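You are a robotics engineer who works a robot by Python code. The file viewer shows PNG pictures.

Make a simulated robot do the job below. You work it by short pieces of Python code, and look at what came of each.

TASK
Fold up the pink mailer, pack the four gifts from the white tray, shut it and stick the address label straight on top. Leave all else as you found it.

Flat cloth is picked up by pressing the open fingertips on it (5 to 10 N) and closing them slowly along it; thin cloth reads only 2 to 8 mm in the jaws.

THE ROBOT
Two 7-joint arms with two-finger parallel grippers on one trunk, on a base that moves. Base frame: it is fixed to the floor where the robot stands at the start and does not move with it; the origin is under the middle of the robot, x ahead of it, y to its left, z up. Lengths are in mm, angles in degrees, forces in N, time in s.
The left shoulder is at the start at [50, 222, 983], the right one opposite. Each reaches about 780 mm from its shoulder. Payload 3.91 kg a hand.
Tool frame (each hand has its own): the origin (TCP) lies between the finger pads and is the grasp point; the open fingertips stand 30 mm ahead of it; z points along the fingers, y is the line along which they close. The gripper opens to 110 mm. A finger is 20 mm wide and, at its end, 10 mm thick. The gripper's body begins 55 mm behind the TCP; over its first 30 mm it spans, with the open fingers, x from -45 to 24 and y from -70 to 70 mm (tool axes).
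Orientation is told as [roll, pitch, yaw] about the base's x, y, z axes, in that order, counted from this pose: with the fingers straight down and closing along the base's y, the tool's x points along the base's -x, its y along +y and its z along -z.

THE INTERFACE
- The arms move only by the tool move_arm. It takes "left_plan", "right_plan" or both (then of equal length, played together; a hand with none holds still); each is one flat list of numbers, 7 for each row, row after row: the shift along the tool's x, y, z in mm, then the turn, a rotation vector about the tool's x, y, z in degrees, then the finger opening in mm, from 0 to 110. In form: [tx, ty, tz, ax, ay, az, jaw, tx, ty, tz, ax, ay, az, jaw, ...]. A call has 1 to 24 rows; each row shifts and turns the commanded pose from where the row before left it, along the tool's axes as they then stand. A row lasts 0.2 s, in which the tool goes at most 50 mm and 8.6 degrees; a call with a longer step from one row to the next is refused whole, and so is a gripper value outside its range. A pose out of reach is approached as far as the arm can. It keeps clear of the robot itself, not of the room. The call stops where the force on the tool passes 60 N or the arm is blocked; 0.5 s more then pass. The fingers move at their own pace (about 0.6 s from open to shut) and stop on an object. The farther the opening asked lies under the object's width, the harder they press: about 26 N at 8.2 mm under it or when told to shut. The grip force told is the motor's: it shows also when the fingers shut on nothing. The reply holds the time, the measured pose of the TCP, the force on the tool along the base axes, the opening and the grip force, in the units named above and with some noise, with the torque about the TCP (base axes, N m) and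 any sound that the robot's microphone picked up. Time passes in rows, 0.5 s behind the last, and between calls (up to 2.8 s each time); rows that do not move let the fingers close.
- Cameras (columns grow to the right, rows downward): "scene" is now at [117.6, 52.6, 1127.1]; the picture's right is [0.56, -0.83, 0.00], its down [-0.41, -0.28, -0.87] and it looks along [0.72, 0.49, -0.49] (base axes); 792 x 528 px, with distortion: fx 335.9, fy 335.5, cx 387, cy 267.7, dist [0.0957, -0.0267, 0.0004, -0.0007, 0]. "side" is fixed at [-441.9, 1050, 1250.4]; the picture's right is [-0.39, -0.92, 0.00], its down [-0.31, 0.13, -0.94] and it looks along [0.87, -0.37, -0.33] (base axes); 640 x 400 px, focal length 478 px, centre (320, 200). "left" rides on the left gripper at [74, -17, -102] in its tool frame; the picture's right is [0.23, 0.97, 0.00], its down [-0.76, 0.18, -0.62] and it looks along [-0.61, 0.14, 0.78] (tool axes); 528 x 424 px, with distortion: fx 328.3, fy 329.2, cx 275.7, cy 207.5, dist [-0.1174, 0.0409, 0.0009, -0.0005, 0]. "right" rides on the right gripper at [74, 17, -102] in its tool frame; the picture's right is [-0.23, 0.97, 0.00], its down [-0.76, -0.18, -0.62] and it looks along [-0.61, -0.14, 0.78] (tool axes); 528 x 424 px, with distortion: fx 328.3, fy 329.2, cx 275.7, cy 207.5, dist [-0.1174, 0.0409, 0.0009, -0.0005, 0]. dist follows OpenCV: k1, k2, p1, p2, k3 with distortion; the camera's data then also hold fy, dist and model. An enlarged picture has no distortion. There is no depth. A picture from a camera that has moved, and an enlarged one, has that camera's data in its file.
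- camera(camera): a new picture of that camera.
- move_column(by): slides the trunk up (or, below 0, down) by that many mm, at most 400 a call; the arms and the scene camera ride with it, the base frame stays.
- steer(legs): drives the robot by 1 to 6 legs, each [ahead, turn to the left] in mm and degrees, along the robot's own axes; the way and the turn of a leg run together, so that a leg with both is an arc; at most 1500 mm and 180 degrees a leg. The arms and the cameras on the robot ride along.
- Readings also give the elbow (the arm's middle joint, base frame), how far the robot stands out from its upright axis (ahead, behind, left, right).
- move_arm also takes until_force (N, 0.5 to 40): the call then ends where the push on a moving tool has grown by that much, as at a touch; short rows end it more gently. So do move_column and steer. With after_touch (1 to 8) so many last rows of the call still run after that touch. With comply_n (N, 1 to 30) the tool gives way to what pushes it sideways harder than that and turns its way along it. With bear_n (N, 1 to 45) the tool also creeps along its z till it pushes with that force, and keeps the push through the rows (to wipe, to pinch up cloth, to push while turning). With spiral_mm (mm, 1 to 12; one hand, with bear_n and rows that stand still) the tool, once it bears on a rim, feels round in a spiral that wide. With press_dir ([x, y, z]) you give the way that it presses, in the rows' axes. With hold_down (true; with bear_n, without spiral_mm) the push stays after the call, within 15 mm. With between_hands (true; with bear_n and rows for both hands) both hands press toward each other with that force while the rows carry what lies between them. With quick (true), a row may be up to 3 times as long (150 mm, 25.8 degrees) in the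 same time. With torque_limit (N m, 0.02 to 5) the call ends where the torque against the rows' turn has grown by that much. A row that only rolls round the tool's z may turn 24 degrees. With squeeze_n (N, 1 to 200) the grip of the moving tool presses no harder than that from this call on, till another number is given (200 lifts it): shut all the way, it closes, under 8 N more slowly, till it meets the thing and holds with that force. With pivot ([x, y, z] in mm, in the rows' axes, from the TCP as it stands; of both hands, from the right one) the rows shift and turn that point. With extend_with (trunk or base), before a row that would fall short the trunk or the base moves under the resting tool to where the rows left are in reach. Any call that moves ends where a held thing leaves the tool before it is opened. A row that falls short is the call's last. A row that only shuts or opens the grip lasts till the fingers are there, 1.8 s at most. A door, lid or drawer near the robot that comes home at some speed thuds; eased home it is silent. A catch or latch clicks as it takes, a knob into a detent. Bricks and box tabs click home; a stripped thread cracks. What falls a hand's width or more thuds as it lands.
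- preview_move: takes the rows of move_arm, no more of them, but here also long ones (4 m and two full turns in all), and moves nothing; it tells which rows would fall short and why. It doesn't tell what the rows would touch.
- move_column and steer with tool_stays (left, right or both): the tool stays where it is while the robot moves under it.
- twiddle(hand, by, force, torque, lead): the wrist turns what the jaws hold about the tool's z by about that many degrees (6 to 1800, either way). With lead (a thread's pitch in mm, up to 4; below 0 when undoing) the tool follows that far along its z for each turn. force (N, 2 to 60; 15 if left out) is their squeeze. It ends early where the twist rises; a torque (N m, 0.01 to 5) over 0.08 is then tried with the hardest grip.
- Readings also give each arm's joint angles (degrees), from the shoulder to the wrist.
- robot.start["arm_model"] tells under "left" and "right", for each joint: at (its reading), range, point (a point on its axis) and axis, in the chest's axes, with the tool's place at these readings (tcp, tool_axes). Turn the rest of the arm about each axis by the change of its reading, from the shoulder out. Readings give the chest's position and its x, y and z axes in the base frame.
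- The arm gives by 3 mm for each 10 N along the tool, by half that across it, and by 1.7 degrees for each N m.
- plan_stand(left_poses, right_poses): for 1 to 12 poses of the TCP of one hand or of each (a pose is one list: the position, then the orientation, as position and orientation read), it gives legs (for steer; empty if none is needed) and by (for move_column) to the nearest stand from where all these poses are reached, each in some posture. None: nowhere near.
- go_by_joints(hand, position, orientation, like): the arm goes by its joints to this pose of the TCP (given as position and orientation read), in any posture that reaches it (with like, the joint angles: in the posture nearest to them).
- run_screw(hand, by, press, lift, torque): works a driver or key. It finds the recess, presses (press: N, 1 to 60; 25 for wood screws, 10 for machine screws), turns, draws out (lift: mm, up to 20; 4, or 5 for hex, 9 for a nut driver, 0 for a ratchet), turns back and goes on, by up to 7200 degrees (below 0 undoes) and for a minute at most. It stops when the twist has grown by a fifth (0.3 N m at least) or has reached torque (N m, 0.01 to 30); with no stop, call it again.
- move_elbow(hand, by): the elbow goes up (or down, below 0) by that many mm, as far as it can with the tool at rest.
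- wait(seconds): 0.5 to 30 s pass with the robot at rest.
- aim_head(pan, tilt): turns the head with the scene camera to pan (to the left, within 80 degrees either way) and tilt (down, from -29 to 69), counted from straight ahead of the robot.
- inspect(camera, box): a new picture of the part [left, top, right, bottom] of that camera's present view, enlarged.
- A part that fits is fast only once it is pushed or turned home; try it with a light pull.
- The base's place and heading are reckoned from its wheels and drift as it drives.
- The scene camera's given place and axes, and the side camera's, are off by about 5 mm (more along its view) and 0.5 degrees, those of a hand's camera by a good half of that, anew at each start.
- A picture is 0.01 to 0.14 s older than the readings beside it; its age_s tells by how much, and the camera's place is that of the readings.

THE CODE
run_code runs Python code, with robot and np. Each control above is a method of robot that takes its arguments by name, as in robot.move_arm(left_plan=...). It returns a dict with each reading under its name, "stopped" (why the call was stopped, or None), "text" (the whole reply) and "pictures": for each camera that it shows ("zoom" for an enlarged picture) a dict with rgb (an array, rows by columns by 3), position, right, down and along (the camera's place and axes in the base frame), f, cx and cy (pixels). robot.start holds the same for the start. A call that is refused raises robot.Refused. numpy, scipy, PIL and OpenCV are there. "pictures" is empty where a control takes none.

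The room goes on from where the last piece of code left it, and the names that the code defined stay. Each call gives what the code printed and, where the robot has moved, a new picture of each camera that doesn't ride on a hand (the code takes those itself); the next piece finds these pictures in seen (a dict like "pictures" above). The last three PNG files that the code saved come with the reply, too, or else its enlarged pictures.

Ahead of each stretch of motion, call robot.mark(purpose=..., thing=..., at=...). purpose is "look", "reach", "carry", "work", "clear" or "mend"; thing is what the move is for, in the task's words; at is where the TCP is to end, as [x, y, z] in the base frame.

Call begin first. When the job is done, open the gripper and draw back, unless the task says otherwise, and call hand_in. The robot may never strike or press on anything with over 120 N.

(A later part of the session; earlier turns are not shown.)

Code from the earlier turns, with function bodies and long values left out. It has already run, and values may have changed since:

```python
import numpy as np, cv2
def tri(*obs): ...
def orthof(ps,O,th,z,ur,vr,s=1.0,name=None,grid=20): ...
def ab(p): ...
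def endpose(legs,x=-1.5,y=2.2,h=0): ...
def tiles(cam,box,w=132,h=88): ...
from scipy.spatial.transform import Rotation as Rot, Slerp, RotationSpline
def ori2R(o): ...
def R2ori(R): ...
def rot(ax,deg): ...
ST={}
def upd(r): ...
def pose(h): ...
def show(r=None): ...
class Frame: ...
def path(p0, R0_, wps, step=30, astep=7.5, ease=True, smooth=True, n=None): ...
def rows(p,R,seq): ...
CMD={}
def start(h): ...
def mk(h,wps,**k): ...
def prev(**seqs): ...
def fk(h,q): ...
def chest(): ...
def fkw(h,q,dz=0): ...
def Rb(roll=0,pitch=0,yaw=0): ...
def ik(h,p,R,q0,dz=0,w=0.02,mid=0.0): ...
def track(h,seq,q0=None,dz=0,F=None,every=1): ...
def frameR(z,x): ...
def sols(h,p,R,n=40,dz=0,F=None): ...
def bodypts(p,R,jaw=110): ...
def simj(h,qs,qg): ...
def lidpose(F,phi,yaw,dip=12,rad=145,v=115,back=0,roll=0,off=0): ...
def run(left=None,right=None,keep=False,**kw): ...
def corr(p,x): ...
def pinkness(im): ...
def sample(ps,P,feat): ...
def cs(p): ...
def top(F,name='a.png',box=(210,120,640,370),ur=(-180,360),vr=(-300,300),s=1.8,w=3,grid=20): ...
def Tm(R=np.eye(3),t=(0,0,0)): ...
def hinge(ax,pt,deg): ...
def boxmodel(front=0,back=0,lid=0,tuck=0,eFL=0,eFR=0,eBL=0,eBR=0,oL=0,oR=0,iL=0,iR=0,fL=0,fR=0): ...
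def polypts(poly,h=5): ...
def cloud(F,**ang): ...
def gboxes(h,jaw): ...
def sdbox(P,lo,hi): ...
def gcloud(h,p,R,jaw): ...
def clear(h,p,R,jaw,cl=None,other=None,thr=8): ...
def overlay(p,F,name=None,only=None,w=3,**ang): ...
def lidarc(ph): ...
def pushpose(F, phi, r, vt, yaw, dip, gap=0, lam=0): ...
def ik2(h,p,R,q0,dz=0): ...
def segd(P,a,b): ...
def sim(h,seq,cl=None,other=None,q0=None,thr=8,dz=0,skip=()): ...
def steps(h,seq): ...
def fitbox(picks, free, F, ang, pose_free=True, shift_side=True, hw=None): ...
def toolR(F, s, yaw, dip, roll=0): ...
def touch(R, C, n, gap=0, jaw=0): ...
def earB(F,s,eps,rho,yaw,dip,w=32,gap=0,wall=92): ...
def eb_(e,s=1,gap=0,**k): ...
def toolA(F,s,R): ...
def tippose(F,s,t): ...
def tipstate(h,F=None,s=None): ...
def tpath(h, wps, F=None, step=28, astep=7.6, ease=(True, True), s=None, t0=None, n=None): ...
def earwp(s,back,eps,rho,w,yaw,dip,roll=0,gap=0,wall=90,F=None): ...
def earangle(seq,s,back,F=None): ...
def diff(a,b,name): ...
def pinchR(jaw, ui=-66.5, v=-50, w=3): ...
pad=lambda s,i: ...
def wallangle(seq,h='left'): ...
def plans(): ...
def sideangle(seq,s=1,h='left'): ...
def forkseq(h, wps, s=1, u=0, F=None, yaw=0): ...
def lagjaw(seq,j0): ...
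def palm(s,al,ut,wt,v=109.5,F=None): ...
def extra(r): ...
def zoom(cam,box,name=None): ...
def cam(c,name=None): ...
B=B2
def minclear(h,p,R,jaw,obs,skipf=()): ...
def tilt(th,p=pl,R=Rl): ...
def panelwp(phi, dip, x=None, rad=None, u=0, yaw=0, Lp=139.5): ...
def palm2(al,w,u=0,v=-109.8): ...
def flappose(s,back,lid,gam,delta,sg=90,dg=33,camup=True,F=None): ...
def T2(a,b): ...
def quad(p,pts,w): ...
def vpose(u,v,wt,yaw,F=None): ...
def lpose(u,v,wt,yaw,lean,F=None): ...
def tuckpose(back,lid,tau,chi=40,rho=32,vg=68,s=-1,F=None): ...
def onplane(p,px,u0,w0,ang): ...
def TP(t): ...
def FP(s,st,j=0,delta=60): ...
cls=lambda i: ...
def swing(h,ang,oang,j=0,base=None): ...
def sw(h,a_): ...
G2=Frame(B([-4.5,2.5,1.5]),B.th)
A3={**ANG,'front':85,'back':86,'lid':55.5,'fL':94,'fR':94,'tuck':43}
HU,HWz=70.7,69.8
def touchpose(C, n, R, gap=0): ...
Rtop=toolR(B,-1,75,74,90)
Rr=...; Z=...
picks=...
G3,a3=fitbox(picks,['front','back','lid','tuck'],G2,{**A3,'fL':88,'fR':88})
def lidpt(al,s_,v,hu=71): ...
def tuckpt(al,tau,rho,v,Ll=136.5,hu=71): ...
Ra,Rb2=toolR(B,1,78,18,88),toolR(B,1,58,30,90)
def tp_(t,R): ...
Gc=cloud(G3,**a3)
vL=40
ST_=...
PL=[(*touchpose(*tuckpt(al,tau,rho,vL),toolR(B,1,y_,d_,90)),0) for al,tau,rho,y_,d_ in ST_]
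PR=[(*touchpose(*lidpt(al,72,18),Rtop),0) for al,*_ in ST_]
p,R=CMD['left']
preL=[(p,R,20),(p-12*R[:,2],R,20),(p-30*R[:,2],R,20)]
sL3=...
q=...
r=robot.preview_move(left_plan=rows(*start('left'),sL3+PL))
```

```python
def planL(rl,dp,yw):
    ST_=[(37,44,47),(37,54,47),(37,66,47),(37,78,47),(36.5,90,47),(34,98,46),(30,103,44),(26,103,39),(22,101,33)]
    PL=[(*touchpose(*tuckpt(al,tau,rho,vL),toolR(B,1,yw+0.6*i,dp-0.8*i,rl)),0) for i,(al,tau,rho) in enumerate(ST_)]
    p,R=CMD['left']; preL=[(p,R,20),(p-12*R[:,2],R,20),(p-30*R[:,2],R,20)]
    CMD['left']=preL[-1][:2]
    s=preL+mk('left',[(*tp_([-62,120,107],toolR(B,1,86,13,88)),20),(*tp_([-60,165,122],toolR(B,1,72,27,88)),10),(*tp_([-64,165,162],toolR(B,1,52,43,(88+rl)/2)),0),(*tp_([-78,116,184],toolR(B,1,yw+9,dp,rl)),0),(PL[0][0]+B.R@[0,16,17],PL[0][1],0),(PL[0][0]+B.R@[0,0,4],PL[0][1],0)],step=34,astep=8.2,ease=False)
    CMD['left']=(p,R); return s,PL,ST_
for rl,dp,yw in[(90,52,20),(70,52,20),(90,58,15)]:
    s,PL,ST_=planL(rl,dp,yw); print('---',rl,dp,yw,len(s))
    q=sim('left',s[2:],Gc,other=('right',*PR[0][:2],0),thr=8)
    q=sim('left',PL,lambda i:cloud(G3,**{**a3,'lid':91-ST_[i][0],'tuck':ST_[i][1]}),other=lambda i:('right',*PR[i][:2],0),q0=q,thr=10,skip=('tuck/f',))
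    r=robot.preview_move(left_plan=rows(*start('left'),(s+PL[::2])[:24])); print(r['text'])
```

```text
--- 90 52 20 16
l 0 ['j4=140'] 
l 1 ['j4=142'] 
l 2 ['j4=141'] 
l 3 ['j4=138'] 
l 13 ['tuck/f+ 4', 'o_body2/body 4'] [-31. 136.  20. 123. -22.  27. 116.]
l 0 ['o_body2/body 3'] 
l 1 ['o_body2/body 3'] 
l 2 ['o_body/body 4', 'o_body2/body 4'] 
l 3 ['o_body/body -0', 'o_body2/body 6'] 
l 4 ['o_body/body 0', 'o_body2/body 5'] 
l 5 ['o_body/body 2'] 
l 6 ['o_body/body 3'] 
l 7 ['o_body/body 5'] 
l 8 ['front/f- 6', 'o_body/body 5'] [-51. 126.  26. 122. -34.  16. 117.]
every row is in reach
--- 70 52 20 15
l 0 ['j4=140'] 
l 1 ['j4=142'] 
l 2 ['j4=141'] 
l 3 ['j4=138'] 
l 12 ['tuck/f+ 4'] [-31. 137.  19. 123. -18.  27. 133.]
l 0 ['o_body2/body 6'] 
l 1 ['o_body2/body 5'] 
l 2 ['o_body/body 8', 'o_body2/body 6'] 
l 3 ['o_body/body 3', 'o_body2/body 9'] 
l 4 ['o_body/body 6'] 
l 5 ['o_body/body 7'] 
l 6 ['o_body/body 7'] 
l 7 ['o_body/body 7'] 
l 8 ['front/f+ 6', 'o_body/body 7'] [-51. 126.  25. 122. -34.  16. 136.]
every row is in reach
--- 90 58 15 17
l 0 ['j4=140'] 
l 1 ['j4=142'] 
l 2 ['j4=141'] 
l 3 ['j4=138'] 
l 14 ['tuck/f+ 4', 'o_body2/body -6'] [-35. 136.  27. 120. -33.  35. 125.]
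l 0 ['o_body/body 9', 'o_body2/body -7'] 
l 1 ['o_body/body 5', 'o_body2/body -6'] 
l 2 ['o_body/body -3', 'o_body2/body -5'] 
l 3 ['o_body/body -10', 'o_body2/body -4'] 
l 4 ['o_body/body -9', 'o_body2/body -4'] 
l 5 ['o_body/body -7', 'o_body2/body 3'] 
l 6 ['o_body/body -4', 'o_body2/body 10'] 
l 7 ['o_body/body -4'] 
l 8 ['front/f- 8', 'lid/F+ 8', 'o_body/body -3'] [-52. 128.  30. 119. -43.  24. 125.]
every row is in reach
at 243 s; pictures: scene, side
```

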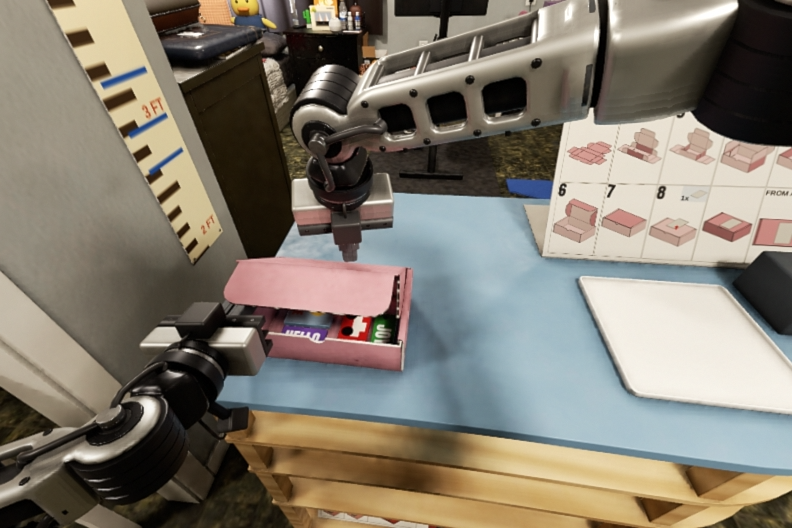

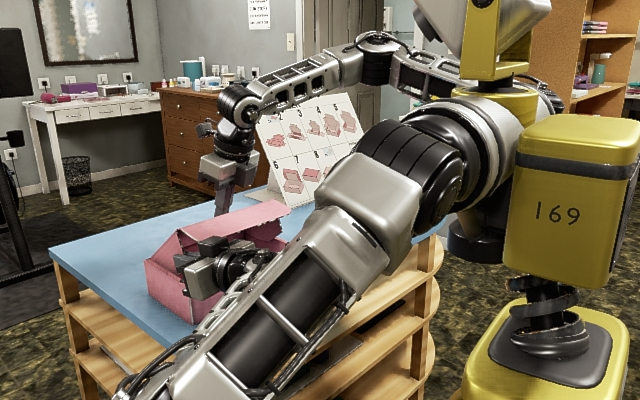

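```python
Rtop2=B.R@rot('x',16)@B.R.T@toolR(B,-1,85,78,90)
print('right z in B',B.R.T@Rtop2[:,2],toolA(B,-1,Rtop2))
vL=38
s,PL,ST_=planL(78,50,24)
PR=[(*touchpose(*lidpt(al,72,14),Rtop2),0) for al,*_ in ST_]
q=np.array(ST['left_joint angles'])
for x in s+PL:
    q,e,a_=ik2('left',x[0],x[1],q); print(q.round(0),B.inv(fkw('left',q)[2][3]).round(0))
q=sim('left',s[2:],Gc,other=('right',*PR[0][:2],0),thr=10)
q=sim('left',PL,lambda i:cloud(G3,**{**a3,'lid':91-ST_[i][0],'tuck':ST_[i][1]}),other=lambda i:('right',*PR[i][:2],0),q0=q,thr=12,skip=('tuck/f',))
sim('right',PR,lambda i:cloud(G3,**{**a3,'lid':91-ST_[i][0],'tuck':ST_[i][1]}),thr=8,skip=('lid/f',))
pr0=touchpose(*lidpt(37.2,72,14),Rtop2,gap=3)
sR4=mk('right',[(CMD['right'][0]+B.R@[2,15,4],Slerp([0,1],Rot.from_matrix([Rtop,Rtop2]))(0.4).as_matrix(),0),(*pr0,0)],step=14)
n=len(s); sR4p=[(*CMD['right'],0)]*5+sR4; sR4p+=[sR4p[-1]]*(n-len(sR4p))
r=robot.preview_move(left_plan=rows(*start('left'),s+PL),right_plan=rows(*start('right'),sR4p+PR)); print(r['text'],n)
```

```text
right z in B [ 0.2  0.3 -0.9] [ 35.8  69.3 140.9]
[ 18.  58. -57. 135. -35. -62.  89.] [-399.  333.  155.]
[ 16.  60. -58. 137. -36. -64.  89.] [-405.  336.  158.]
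[ 14.  61. -58. 140. -38. -65.  90.] [-414.  341.  164.]
[ 15.  76. -56. 142. -32. -52.  97.] [-433.  371.  234.]
[ 18.  88. -53. 140. -23. -38.  99.] [-448.  381.  294.]
[ 18.  96. -46. 137.  -7. -23.  92.] [-459.  380.  333.]
[ -2. 106. -24. 135.   4. -13.  89.] [-445.  372.  388.]
[ -7. 118. -17. 131.   8.  -1.  94.] [-427.  351.  447.]
[-10. 128. -14. 126.   9.  12.  99.] [-411.  324.  489.]
[-11. 133. -11. 123.   5.  22. 104.] [-400.  307.  508.]
[-14. 136.  -4. 122.  -0.  28. 110.] [-388.  296.  518.]
[-17. 136.   2. 123.  -6.  29. 115.] [-376.  296.  515.]
[-23. 136.  10. 125. -10.  27. 120.] [-356.  296.  508.]
[-29. 138.  16. 126. -14.  22. 124.] [-331.  292.  500.]
[-31. 136.  18. 126. -19.  21. 128.] [-330.  298.  493.]
[-33. 134.  18. 126. -23.  20. 130.] [-328.  305.  483.]
[-36. 133.  20. 126. -26.  18. 132.] [-323.  311.  472.]
[-39. 131.  21. 125. -28.  17. 133.] [-319.  316.  461.]
[-42. 130.  22. 125. -31.  16. 133.] [-315.  322.  447.]
[-45. 128.  22. 124. -32.  14. 132.] [-313.  327.  436.]
[-48. 127.  23. 124. -33.  13. 131.] [-310.  330.  425.]
[-49. 126.  23. 124. -32.  11. 130.] [-310.  333.  420.]
[-50. 126.  23. 124. -32.  10. 129.] [-312.  336.  415.]
l 0 ['j4=140'] 
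l 1 ['j4=142'] 
l 2 ['j4=140'] 
l 3 ['j4=137'] 
l 11 ['tuck/f+ 4'] [-29. 138.  16. 126. -14.  22. 124.]
l 7 ['front/f+ 9'] 
l 8 ['front/f+ 6'] [-50. 126.  23. 124. -32.  10. 129.]
r 8 [] [ 103.    1. -108.   79.  -84.   57.   81.]
every row is in reach 14
at 243 s; pictures: scene, side
```

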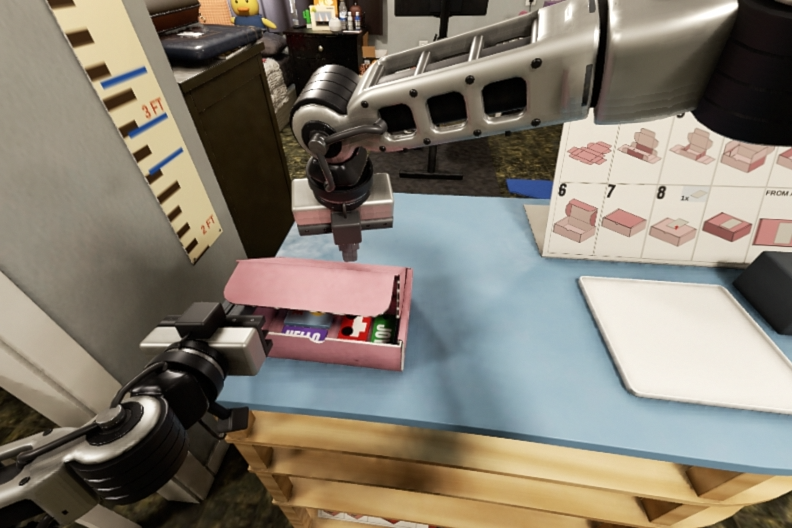

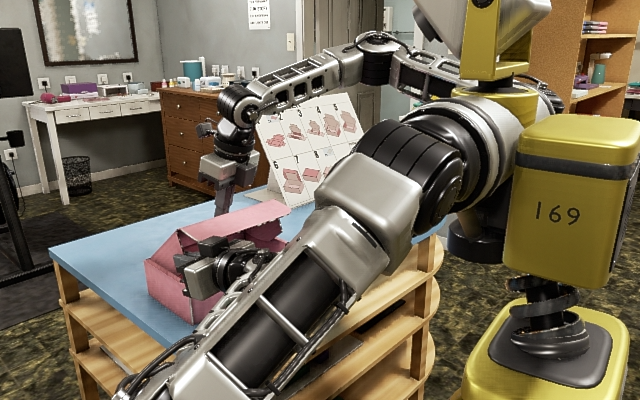

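```python
pL0=CMD['left']
sL5=[(*pL0,0)]*3+s
print(len(sR4),steps('right',sR4),steps('left',sL5))
robot.mark(purpose='reach',thing='tuck flap of the mailer lid',at=[float(x) for x in s[-1][0]])
r=run(left=sL5,right=sR4,keep=True,squeeze_n=200)
print('cmd',B.inv(s[-1][0]),B.inv(sR4[-1][0]))
Z=cs(zoom('scene',(200,235,430,388))); overlay(Z,G3,'a.png',w=0,only=('lid','tuck','front','oR','back','fR'),**a3)
Ll=cam('left','l.png'); Zs=zoom('side',(120,150,330,330),'b.png')
```

```text
5 (np.float64(10.977451844576683), np.float64(5.133706750487409)) (np.float64(36.204238564013465), np.float64(8.170878349357553))
stopped: None
  > left joints allow a turn about the tool's z of: [340.0, -70.0]
  > right joints allow a turn about the tool's z of: [120.0, -250.0]
left B [-94.4  45.3 182. ] oriB [-10.1 -39.  -50.1] F [1.  0.4 1.5] M [0.03, -0.04, 0.01] jaw 0.0 19.7 q [-27.3, 144.8, 11.4, 126.4, 8.8, 20.4, 103.7]
right B [ 21.4  12.5 150.5] oriB [ -16.6   13.2 -178.6] F [0.4 0.1 0.2] M [0.05, 0.03, 0.0] jaw 0.0 18.1 q [104.5, 1.0, -107.5, 76.0, -80.7, 58.3, 77.2]
t 246.9 chest [-9.0, 589.9, 1116.2]
cmd [-93.6  46.1 181.8] [ 19.1  11.6 149.1]
at 247 s; pictures: scene, side, a.png, l.png, b.png
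```

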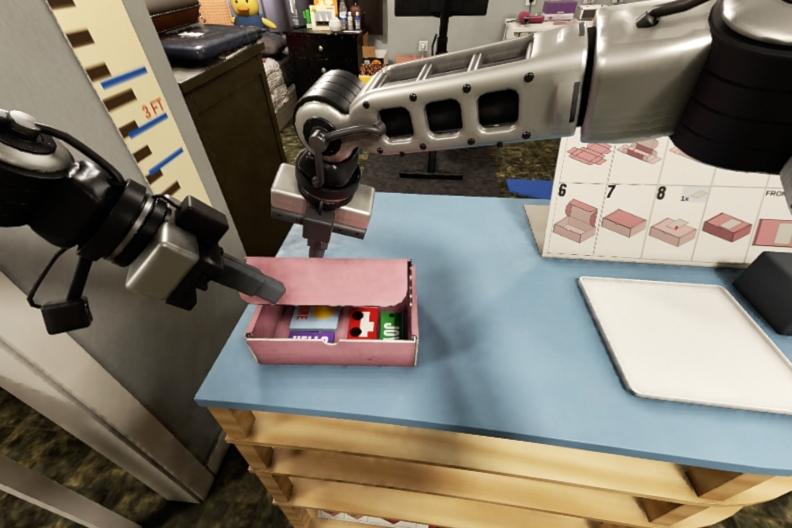

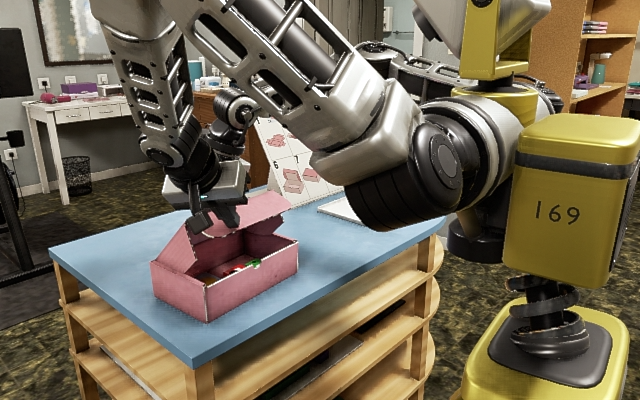

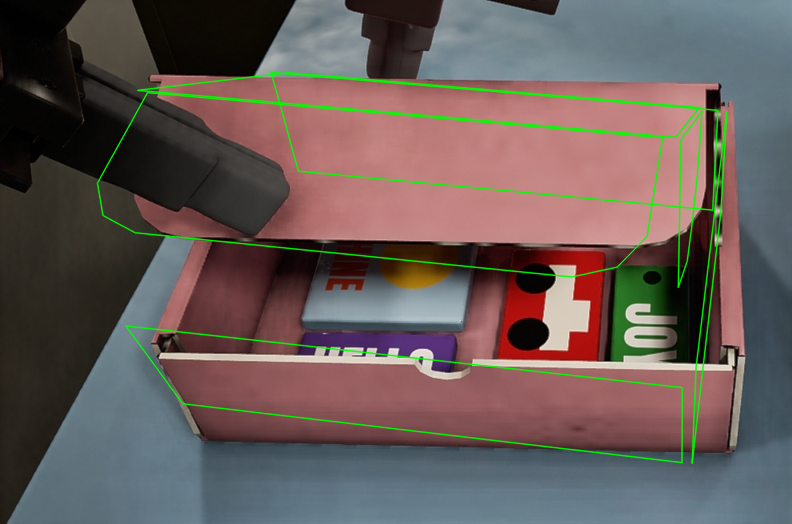

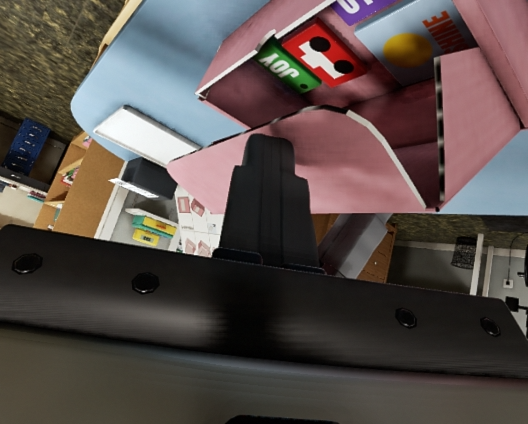

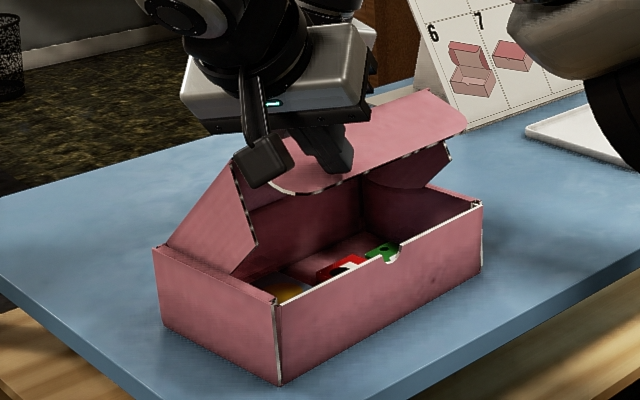

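```python
Rr=cam('right','r.png')
picks=[(Z,(719,85),'lid',(274,-101.5,0)),(Z,(150,76),'lid',(274,101.5,0)),(Z,(731,368),'front',(-138.3,-109.3,1.5)),(Z,(161,356),'front',(-138.3,109.3,1.5)),(Z,(735,451),'base',(-72,-112.5,0)),(Z,(200,439),'base',(-72,112.5,0)),(Z,(650,244),'tuck',(336,-74,0)),(Z,(733,103),'oR',(72,-180,0)),
(Zs,(281,386),'base',(-72,112.5,0)),(Zs,(162,323),'base',(72,113,0)),(Zs,(153,248),'oL',(72,180,0)),(Zs,(279,305),'front',(-138.3,109.3,1.5)),(Zs,(479,204),'front',(-138.3,-109.3,1.5)),(Zs,(428,89),'lid',(274,-101.5,0)),(Zs,(232,160),'lid',(274,101.5,0)),(Zs,(257,246),'fL',(246,159,0)),(Zs,(231,275),'fL',(198,159,0))]
G4,a4=fitbox(picks,['front','back','lid','tuck'],G3,a3)
print('G4 in B',B.inv(G4.o),G4.th-B.th)
overlay(Z,G4,'a.png',w=0,only=('lid','tuck','front','oR','back','fR'),**a4); overlay(Rr,G4,'r.png',w=0,only=('lid','oL','oR'),**a4)
for h in('left','right'): print(h,'tip in G4',G4.inv(pose(h)[0]+30*pose(h)[1][:,2]))
```

```text
dpose [ -4.5 -11.1   6.2] side [ 7.4 -2.4 -2.6] {'front': 83.9, 'back': 91.9, 'lid': 43.4, 'tuck': 57.7}
res [0.8 0.7 1.7 0.4 0.7 2.1 3.7 1.1 1.8 1.2 0.9 0.8 0.7 0.4 0.8 1.  0.5]
G4 in B [ -5.4 -12.7   1.5] 4.581382965276806
left tip in G4 [-77.7  46.8 157.5]
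right tip in G4 [ 35.8  31.3 121. ]
at 247 s; pictures: a.png, r.png
```

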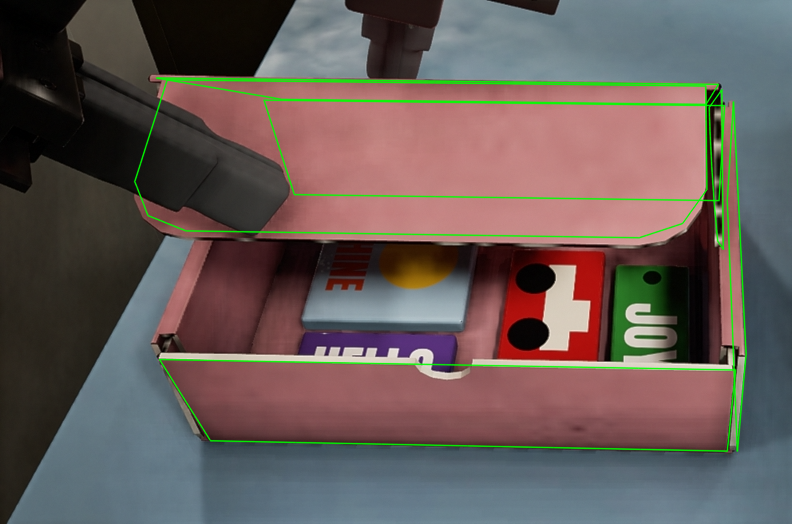

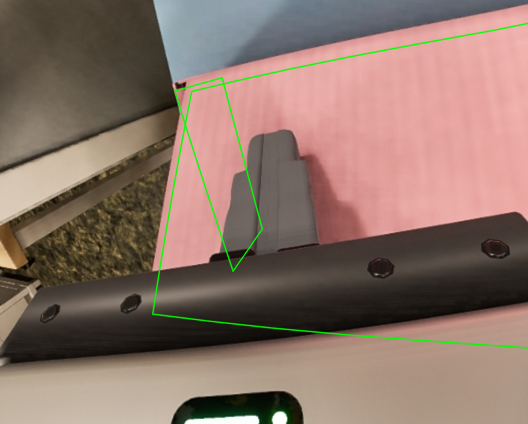

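```python
def touchF(F,C,n,R,gap=0):
    Rb_=F.R.T@R; cs_=np.array([[x,y,0] for x in(-9,9) for y in(-9.5,9.5)],float)@Rb_.T; d=cs_@n
    wg=np.exp(-(d-d.min())/2); c=(cs_*wg[:,None]).sum(0)/wg.sum(); t=np.array(C)-c; t=t+n*(gap-((t+cs_-C)@n).min())
    return F(t)-30*R[:,2],R
def lidF(al,s_,v,hu=70.5,hw=68.4):
    a_=np.radians(al); n=np.array([np.sin(a_),0,np.cos(a_)]); return np.array([hu-s_*np.cos(a_),v,hw+s_*np.sin(a_)])+1.5*n,n
def tuckF(al,tau,rho,v,Ll=136.5,hu=70.5,hw=68.4):
    a_=np.radians(al); t_=np.radians(al-tau); n=np.array([np.sin(t_),0,np.cos(t_)])
    return np.array([hu-Ll*np.cos(a_)-rho*np.cos(t_),v,hw+Ll*np.sin(a_)+rho*np.sin(t_)])+1.5*n,n
ST_=[(44,60,48),(42.5,68,48),(40,77,47),(37,85,47),(34,92,46),(31,98,45),(28,102,42),(25,104,38),(22,102,33)]
offs={h:pose(h)[0]-CMD[h][0] for h in('left','right')}
def mkP(F):
    PL=[touchF(F,*tuckF(al,tau,rho,54),toolR(B,1,25+0.8*i,49-0.8*i,78)) for i,(al,tau,rho) in enumerate(ST_)]
    PR=[touchF(F,*lidF(al,68,33),Rtop2) for al,*_ in ST_]
    return [(p-offs['left'],R,0) for p,R in PL],[(p-offs['right'],R,0) for p,R in PR]
PL,PR=mkP(G4)
for a_,b_ in zip(PL,PR): print(G4.inv(a_[0]+30*a_[1][:,2]).round(0),G4.inv(b_[0]+30*b_[1][:,2]).round(0))
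cf=lambda i:cloud(G4,**{**a4,'back':90,'lid':90-ST_[i][0],'tuck':ST_[i][1]})
sim('left',PL,cf,other=lambda i:('right',*PR[i][:2],0),thr=10,skip=('tuck/f',)); sim('right',PR,cf,thr=8,skip=('lid/f',))
r=prev(left=PL,right=PR); print(steps('left',PL),steps('right',PR))
```

```text
[-77.  45. 158.] [ 29.  38. 120.]
[-77.  45. 148.] [ 28.  38. 118.]
[-77.  46. 135.] [ 26.  39. 116.]
[-77.  48. 121.] [ 24.  39. 114.]
[-76.  51. 107.] [ 21.  39. 111.]
[-76.  53.  95.] [ 19.  39. 108.]
[-74.  54.  89.] [ 18.  39. 105.]
[-73.  54.  85.] [ 16.  39. 102.]
[-74.  53.  83.] [14. 39. 98.]
l 0 ['j2=142'] 
l 1 ['j2=139'] 
l 7 ['front/f+ 7'] 
l 8 ['front/f+ 5'] [-48. 127.  19. 127. -15.   4. 113.]
r 0 ['tuck/body 7'] 
r 8 [] [ 103.   -0. -109.   79.  -84.   56.   82.]
{'left': 9, 'right': 9} every row is in reach
(np.float64(15.079460500959575), np.float64(1.4137531609160066)) (np.float64(8.879047358810517), np.float64(0.0))
at 247 s; pictures: scene, side
```

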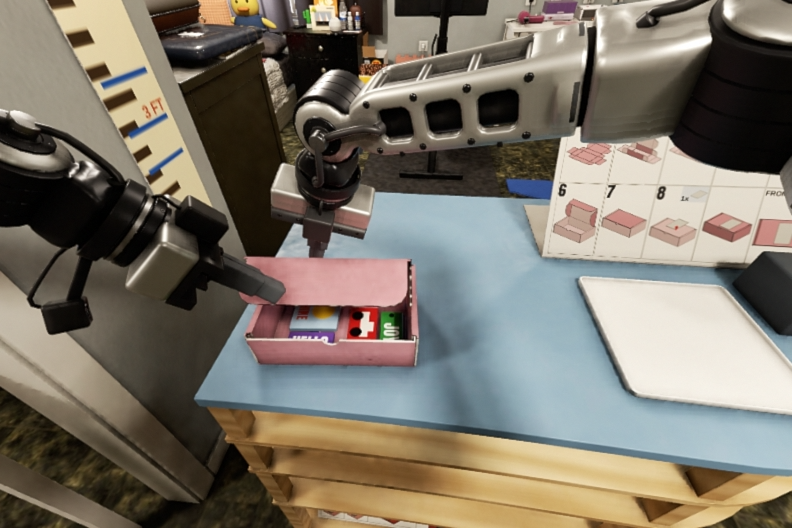

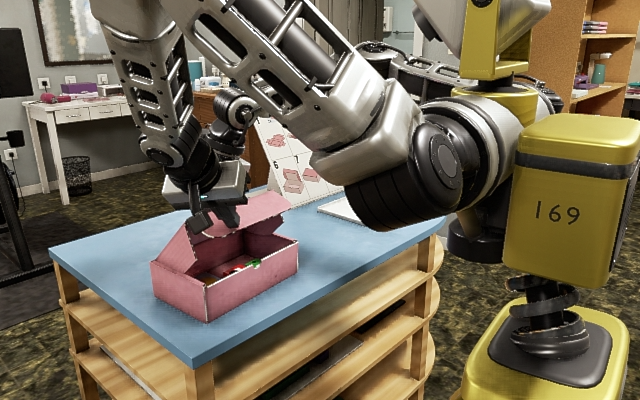

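```python
def mkP(F):
    PL=[touchF(F,*tuckF(al,tau,rho,54),toolR(B,1,25+0.8*i,49-0.8*i,78)) for i,(al,tau,rho) in enumerate(ST_)]
    PR=[touchF(F,*lidF(al,65,26),Rtop2) for al,*_ in ST_]
    return [(p-offs['left'],R,0) for p,R in PL],[(p-offs['right'],R,0) for p,R in PR]
PL,PR=mkP(G4)
robot.mark(purpose='work',thing='lid and tuck flap of the pink mailer',at=[float(x) for x in PL[5][0]])
r=run(left=PL[:6],right=PR[:6],keep=True)
A5={**a4,'back':90,'lid':59,'tuck':98}
Z=cs(zoom('scene',(220,255,440,402))); overlay(Z,G4,'a.png',w=0,only=('lid','tuck','front','oR'),**A5)
Ll=cam('left','l.png'); Zs=zoom('side',(120,180,330,330),'b.png')
```

```text
stopped: None
  > left joints allow a turn about the tool's z of: [340.0, -130.0]
  > right joints allow a turn about the tool's z of: [90.0, -250.0]
left B [-97.   52.7 117.3] oriB [-11.6 -43.7 -44.2] F [-0.3  0.5  2.4] M [0.0, -0.03, -0.01] jaw 0.0 20.4 q [-41.9, 132.4, 14.8, 127.9, 3.0, 7.3, 98.5]
right B [  9.7  14.  136. ] oriB [ -16.6   13.2 -178.6] F [ 0.1 -0.5  0.2] M [-0.02, 0.02, 0.0] jaw 0.0 18.1 q [104.0, 1.0, -108.7, 78.8, -82.6, 56.6, 80.4]
t 248.5 chest [-7.6, 590.3, 1115.1]
at 248 s; pictures: scene, side, a.png, l.png, b.png
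```

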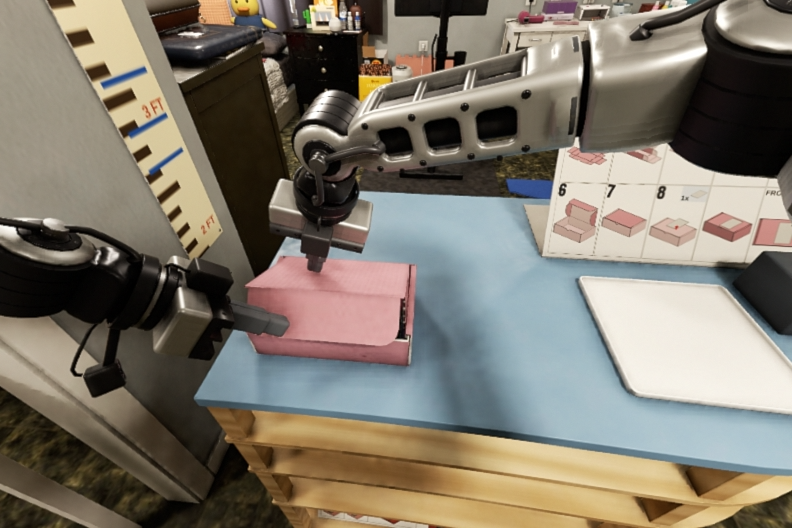

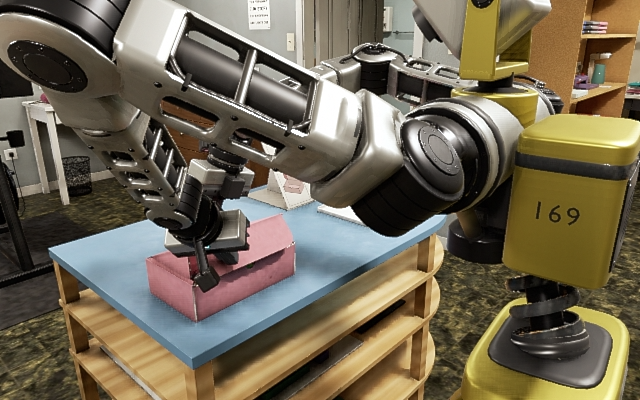

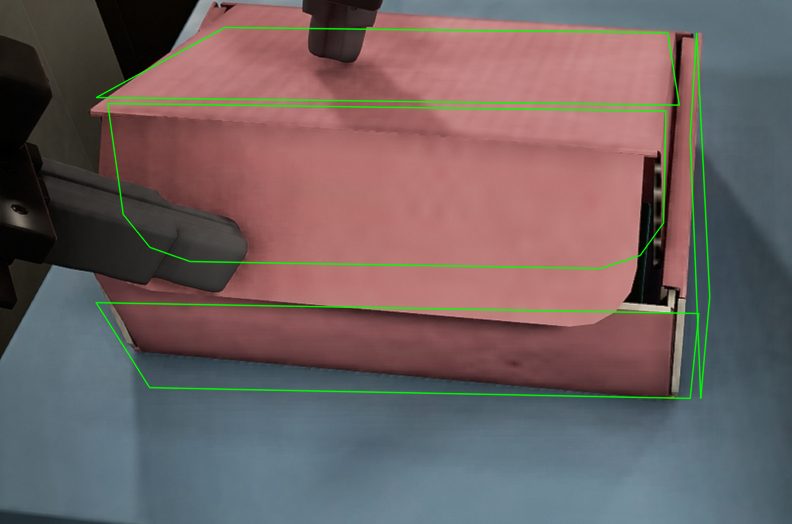

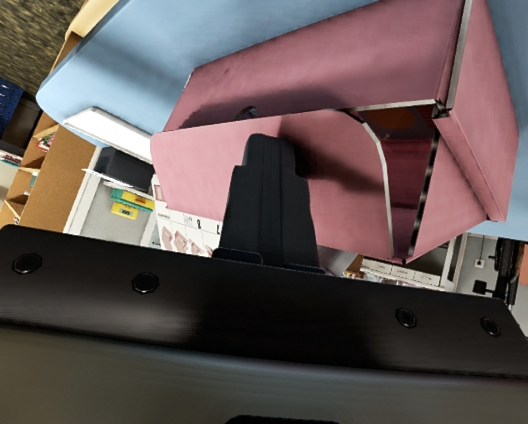

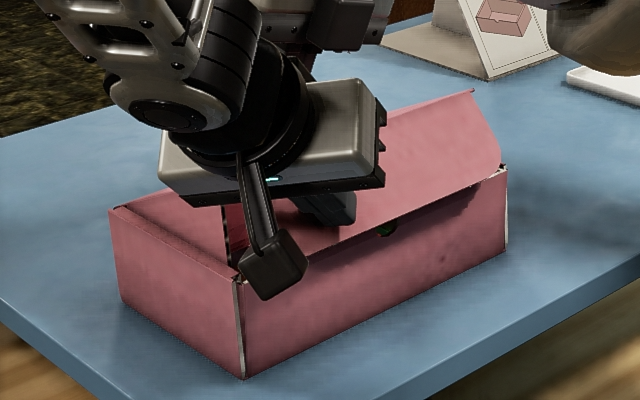

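```python
Rr=cam('right')
picks=[(Z,(659,155),'lid',(274,-101.5,0)),(Z,(91,110),'lid',(274,101.5,0)),(Z,(671,309),'front',(-138.3,-109.3,1.5)),(Z,(677,396),'base',(-72,-112.5,0)),(Z,(133,349),'base',(-72,112.5,0)),(Z,(570,326),'tuck',(336,-74,0)),(Z,(701,34),'oR',(72,-180,0)),(Z,(213,3),'oL',(72,180,0)),
(Zs,(244,378),'base',(-72,112.5,0)),(Zs,(122,301),'base',(72,113,0)),(Zs,(108,210),'oL',(72,180,0)),(Zs,(504,168),'front',(-138.3,-109.3,1.5)),(Zs,(472,89),'lid',(274,-101.5,0)),(Zs,(505,250),'base',(-72,-112.5,0))]
G5,a5=fitbox(picks,['front','back','lid','tuck'],G4,A5)
print('G5 in B',B.inv(G5.o),G5.th-B.th)
overlay(Z,G5,'a.png',w=0,only=('lid','tuck','front','oR','fR'),**a5); overlay(Rr,G5,'r.png',w=0,only=('lid','oL','oR'),**a5)
for h in('left','right'): print(h,'tip in G5',G5.inv(pose(h)[0]+30*pose(h)[1][:,2]))
T=boxmodel(**a5)['tuck'][0]; print('tuck hinge',T[:3,:3]@[274,0,1.5]+T[:3,3],'tip',T[:3,:3]@[336,0,1.5]+T[:3,3])
Lz=zoom('left',(300,60,500,220),'l.png')
```

```text
dpose [ 8.7  3.1 -4.3] side [ 4.4 -3.  -1.3] {'front': 83.9, 'back': 91.0, 'lid': 64.9, 'tuck': 79.0}
res [1.2 0.6 0.8 1.3 1.6 0.  0.9 0.6 1.7 1.3 1.5 0.7 0.6 0.8]
G5 in B [ 3.1 -8.9  1.5] 0.23776627482380874
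left tip in G5 [-89.5  43.6  94.6]
right tip in G5 [ 13.1  31.6 106.5]
tuck hinge [-54.8   0.  122.4] tip [-90.5   0.   71.7]
at 248 s; pictures: a.png, r.png, l.png
```

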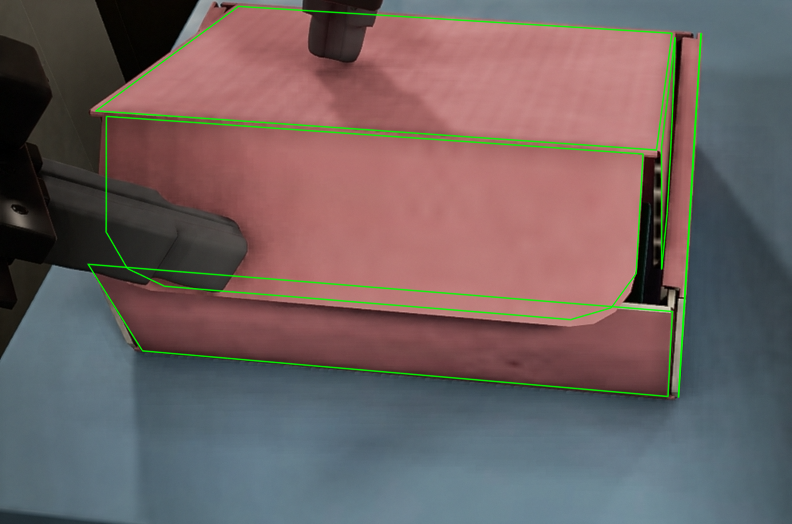

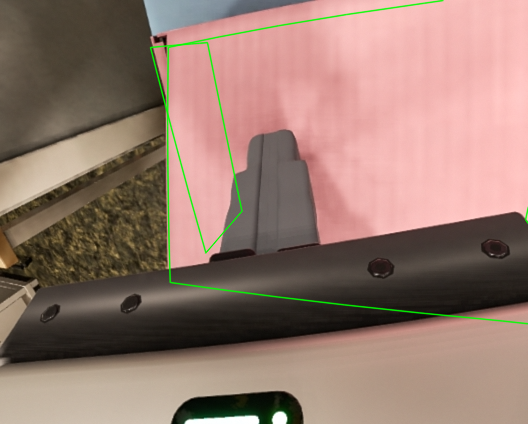

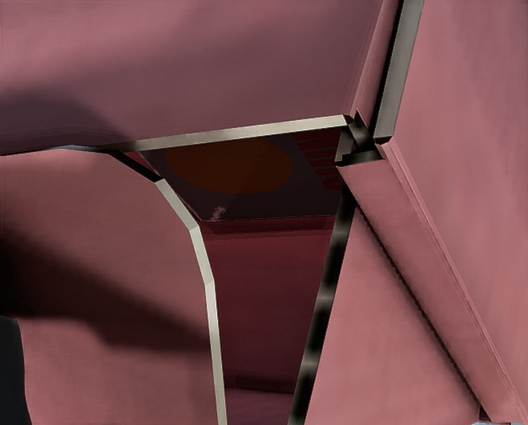

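```python
r=upd(robot.wait(seconds=1.0))
for h in('left','right'): print(h,G5.R.T@np.array(r[h+'_mean force']),r[h+'_moment'])
Zs=zoom('side',(255,215,305,255),'b.png')
Z2=cs(zoom('scene',(370,310,430,350),'a.png'))
Lz=zoom('left',(130,60,290,188),'l.png')
```

```text
left [-0.6 -0.7  1.7] [0.0, 0.0, -0.01]
right [0.  0.1 0.1] [-0.01, -0.03, 0.04]
at 249 s; pictures: scene, side, b.png, a.png, l.png
```

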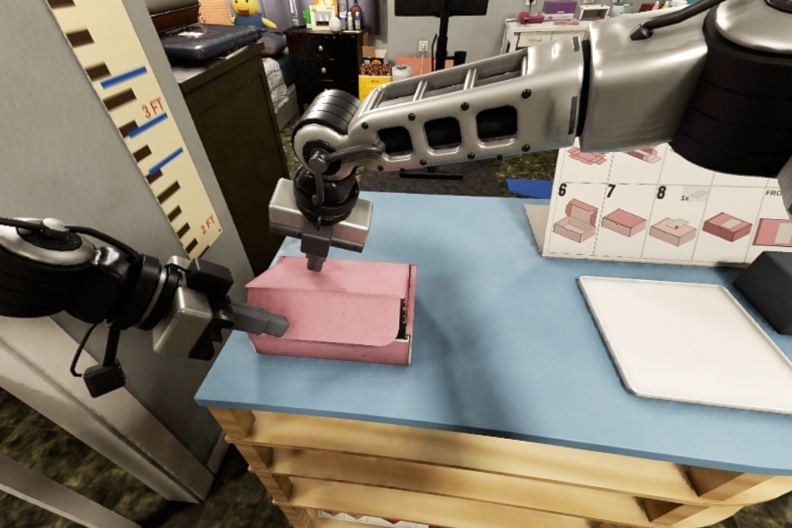

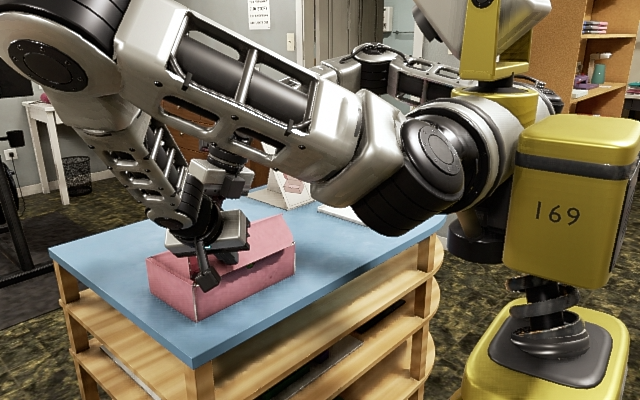

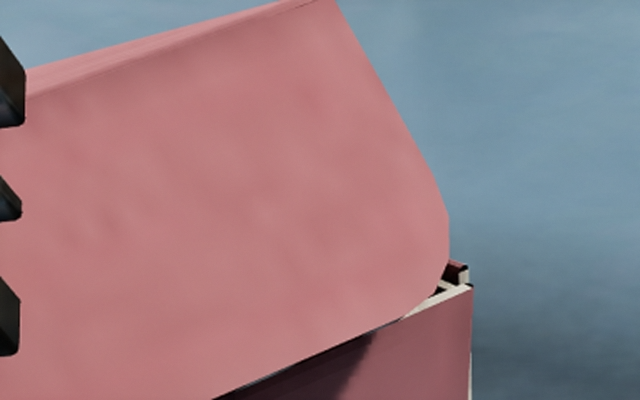

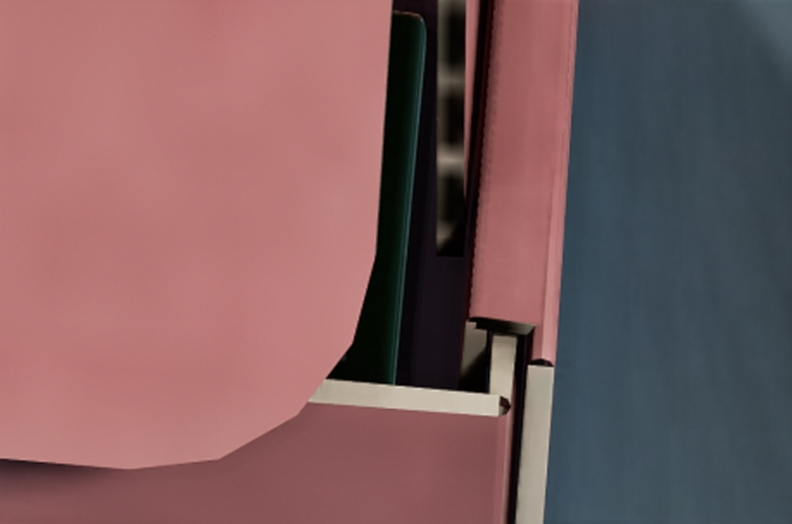

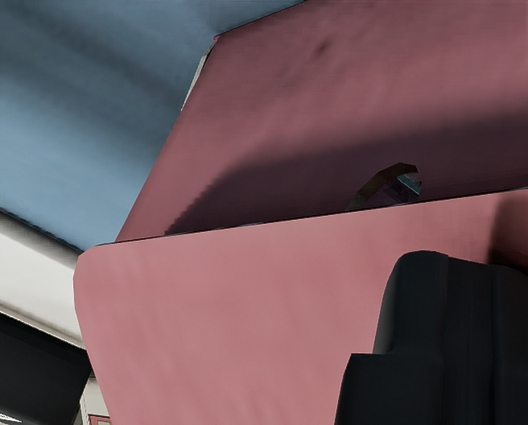

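```python
pL,RL=CMD['left']; pR,RR=CMD['right']
dl=[(0.5,5),(1.5,11),(4,15),(9,15),(14,13),(18,11),(20,10)]
sl=[(pL+G5.R@[du,0,dw],RL,0) for du,dw in dl]; sr=[(pR+[0,0,2],RR,0)]*len(sl)
r=prev(left=sl,right=sr)
robot.mark(purpose='mend',thing='tuck flap of the mailer lid',at=[float(x) for x in sl[-1][0]])
r=run(left=sl,right=sr,keep=True)
A6={**a5,'lid':60.5,'tuck':102}
Z=cs(zoom('scene',(220,255,440,402))); overlay(Z,G5,'a.png',w=0,only=('lid','tuck','front','oR'),**A6)
Ll=cam('left','l.png'); Zs=zoom('side',(120,180,330,330),'b.png')
```

```text
{'left': 7, 'right': 7} every row is in reach
stopped: None
  > left joints allow a turn about the tool's z of: [340.0, -120.0]
  > right joints allow a turn about the tool's z of: [90.0, -250.0]
left B [-74.6  52.  129.1] oriB [-11.8 -43.4 -44.1] F [-2.6  0.6  0.6] M [-0.04, 0.09, -0.02] jaw 0.0 20.0 q [-42.0, 135.5, 16.8, 123.7, 5.1, 10.8, 100.1]
right B [  9.3  13.5 139.2] oriB [ -16.6   13.2 -178.7] F [ 0.5 -0.1  0.5] M [0.0, -0.02, 0.02] jaw 0.0 18.0 q [104.2, 1.1, -108.5, 78.7, -82.4, 56.9, 80.2]
t 251.1 chest [-7.6, 590.5, 1115.1]
at 251 s; pictures: scene, side, a.png, l.png, b.png
```

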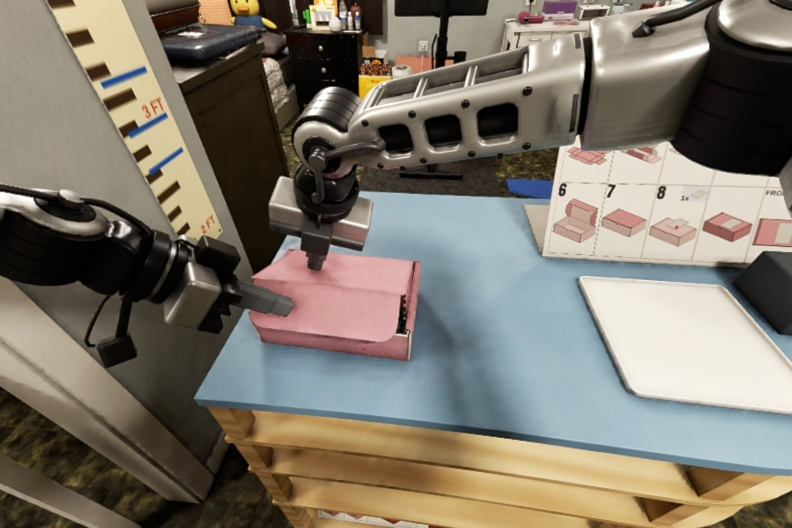

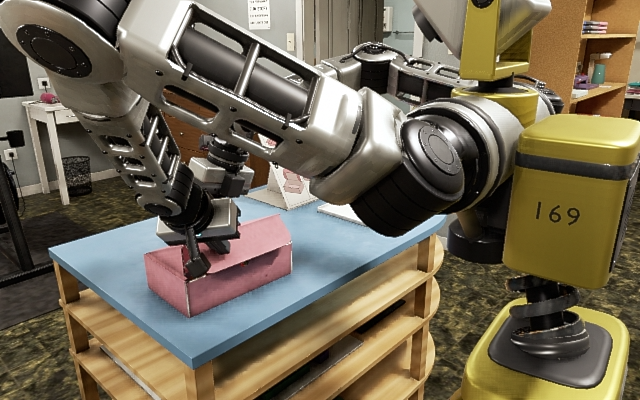

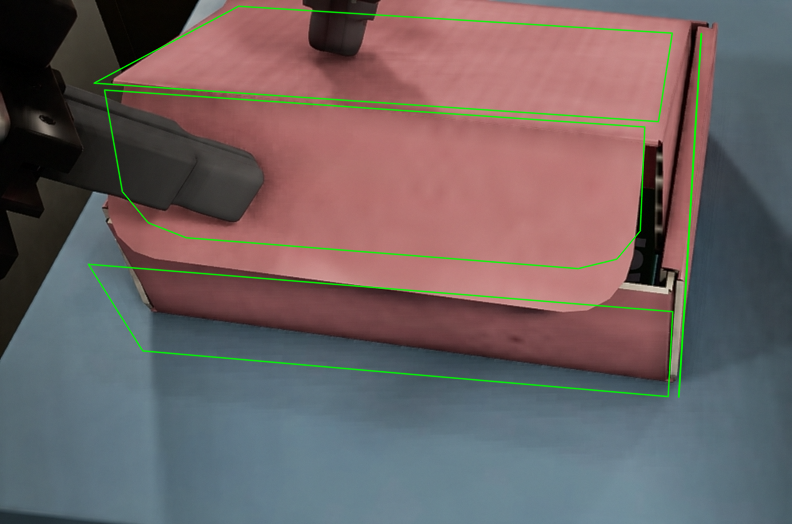

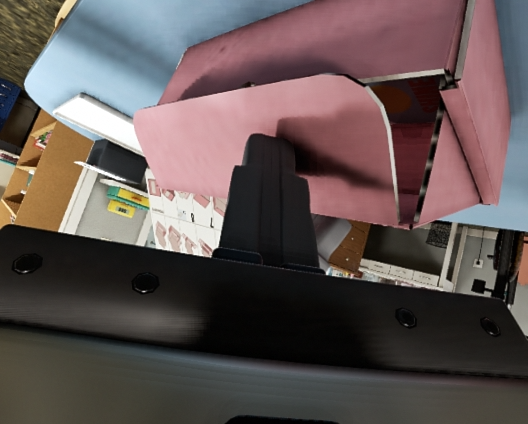

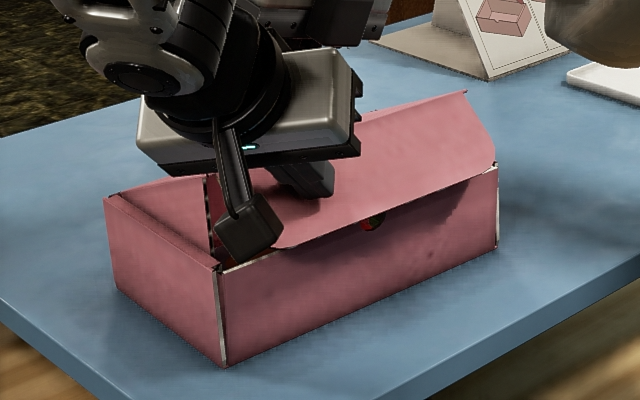

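```python
Rr=cam('right')
picks=[(Z,(661,144),'lid',(274,-101.5,0)),(Z,(113,81),'lid',(274,101.5,0)),(Z,(668,290),'front',(-138.3,-109.3,1.5)),(Z,(673,379),'base',(-72,-112.5,0)),(Z,(151,309),'base',(-72,112.5,0)),(Z,(565,311),'tuck',(336,-74,0)),(Z,(155,259),'tuck',(336,74,0)),(Z,(717,25),'oR',(72,-180,0)),
(Zs,(226,367),'base',(-72,112.5,0)),(Zs,(116,287),'base',(72,113,0)),(Zs,(104,199),'oL',(72,180,0)),(Zs,(497,165),'front',(-138.3,-109.3,1.5)),(Zs,(465,90),'lid',(274,-101.5,0)),(Zs,(497,247),'base',(-72,-112.5,0))]
G6,a6=fitbox(picks,['front','back','lid','tuck'],G5,a5)
print('G6 in B',B.inv(G6.o),G6.th-B.th)
overlay(Z,G6,'a.png',w=0,only=('lid','tuck','front','oR','fR'),**a6); overlay(Rr,G6,'r.png',w=0,only=('lid','oL','oR'),**a6)
for h in('left','right'): print(h,'tip in G6',G6.inv(pose(h)[0]+30*pose(h)[1][:,2]))
T=boxmodel(**a6)['tuck'][0]; print('tuck hinge',T[:3,:3]@[274,0,1.5]+T[:3,3],'tip',T[:3,:3]@[336,0,1.5]+T[:3,3])
```

```text
dpose [14.  -2.8 -3. ] side [ 2.7 -3.6 -0.8] {'front': 83.6, 'back': 89.8, 'lid': 67.4, 'tuck': 61.4}
res [2.2 1.  0.7 0.8 1.2 1.8 1.5 1.7 1.6 0.9 2.1 0.9 0.2 0.6]
G6 in B [ 17.1 -11.7   1.5] -2.766048045335662
left tip in G6 [-83.6  41.2 106.3]
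right tip in G6 [ -3.1  33.8 109.7]
tuck hinge [-54.8   0.  120. ] tip [-103.3    0.    81.3]
at 251 s; pictures: a.png, r.png
```

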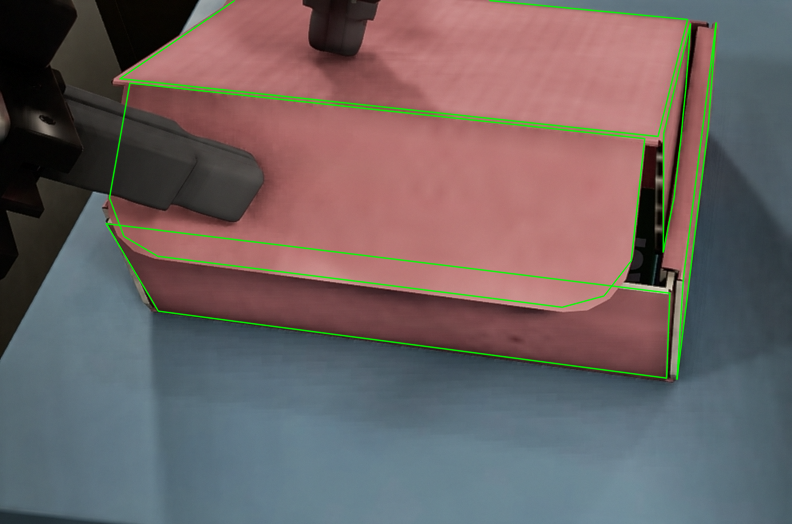

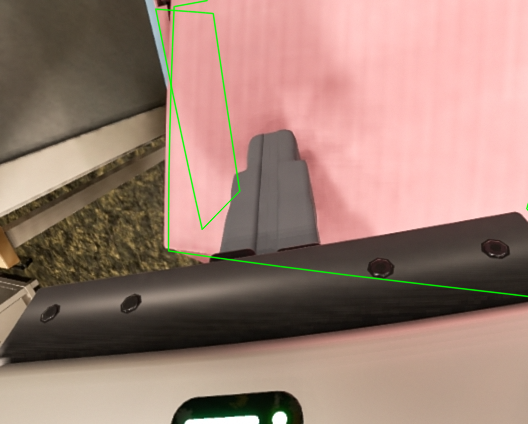

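```python
Rst=G6.R@rot('x',4)@G6.R.T@toolR(G6,-1,90,78,90)
def tF(F,t,R,h=None): return F(t)-30*R[:,2]-(offs[h] if h else 0),R
offs={h:pose(h)[0]-CMD[h][0] for h in('left','right')}; print(offs)
RRm=Slerp([0,1],Rot.from_matrix([CMD['right'][1],Rst]))
sr=mk('right',[(*tF(G6,[25,26,116],RRm(0.35).as_matrix(),'right'),40),(*tF(G6,[80,12,100],RRm(0.9).as_matrix(),'right'),90),(*tF(G6,[93,8,72],Rst,'right'),90),(*tF(G6,[89,8,52],Rst,'right'),90)],step=26)
sr=[(a_,b_,0 if i<2 else 90) for i,(a_,b_,_) in enumerate(sr)]
RL=CMD['left'][1]
sl=mk('left',[(*tF(G6,[-92,44,122],RL,'left'),0),(*tF(G6,[-104,58,142],RL,'left'),0)],step=14)
sl=[(*CMD['left'],0)]*(len(sr)-len(sl))+sl
Gc=cloud(G6,**a6)
sim('right',sr,Gc,other=lambda i:('left',*sl[i][:2],0),thr=8)
for x in sr: print(G6.inv(x[0]+30*x[1][:,2]).round(0),x[2],end=' ')
r=prev(left=sl,right=sr)
```

```text
{'left': array([ 0.8, -0.1,  1.1]), 'right': array([0.9, 1.7, 1.4])}
r 0 ['lid/f+ 6'] 
r 5 ['back/f+ 6', 'lid/f+ 6'] 
r 6 ['back/f+ 0', 'lid/f+ 0'] [  91.  -11. -107.   42.  -85.   70.   63.]
[  7.  29. 112.] 0 [ 29.  23. 114.] 0 [ 53.  18. 110.] 90 [ 75.  12. 101.] 90 [88.  8. 85.] 90 [91.  7. 62.] 90 [88.  7. 51.] 90 {'left': 7, 'right': 7} every row is in reach
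at 251 s; pictures: scene, side
```

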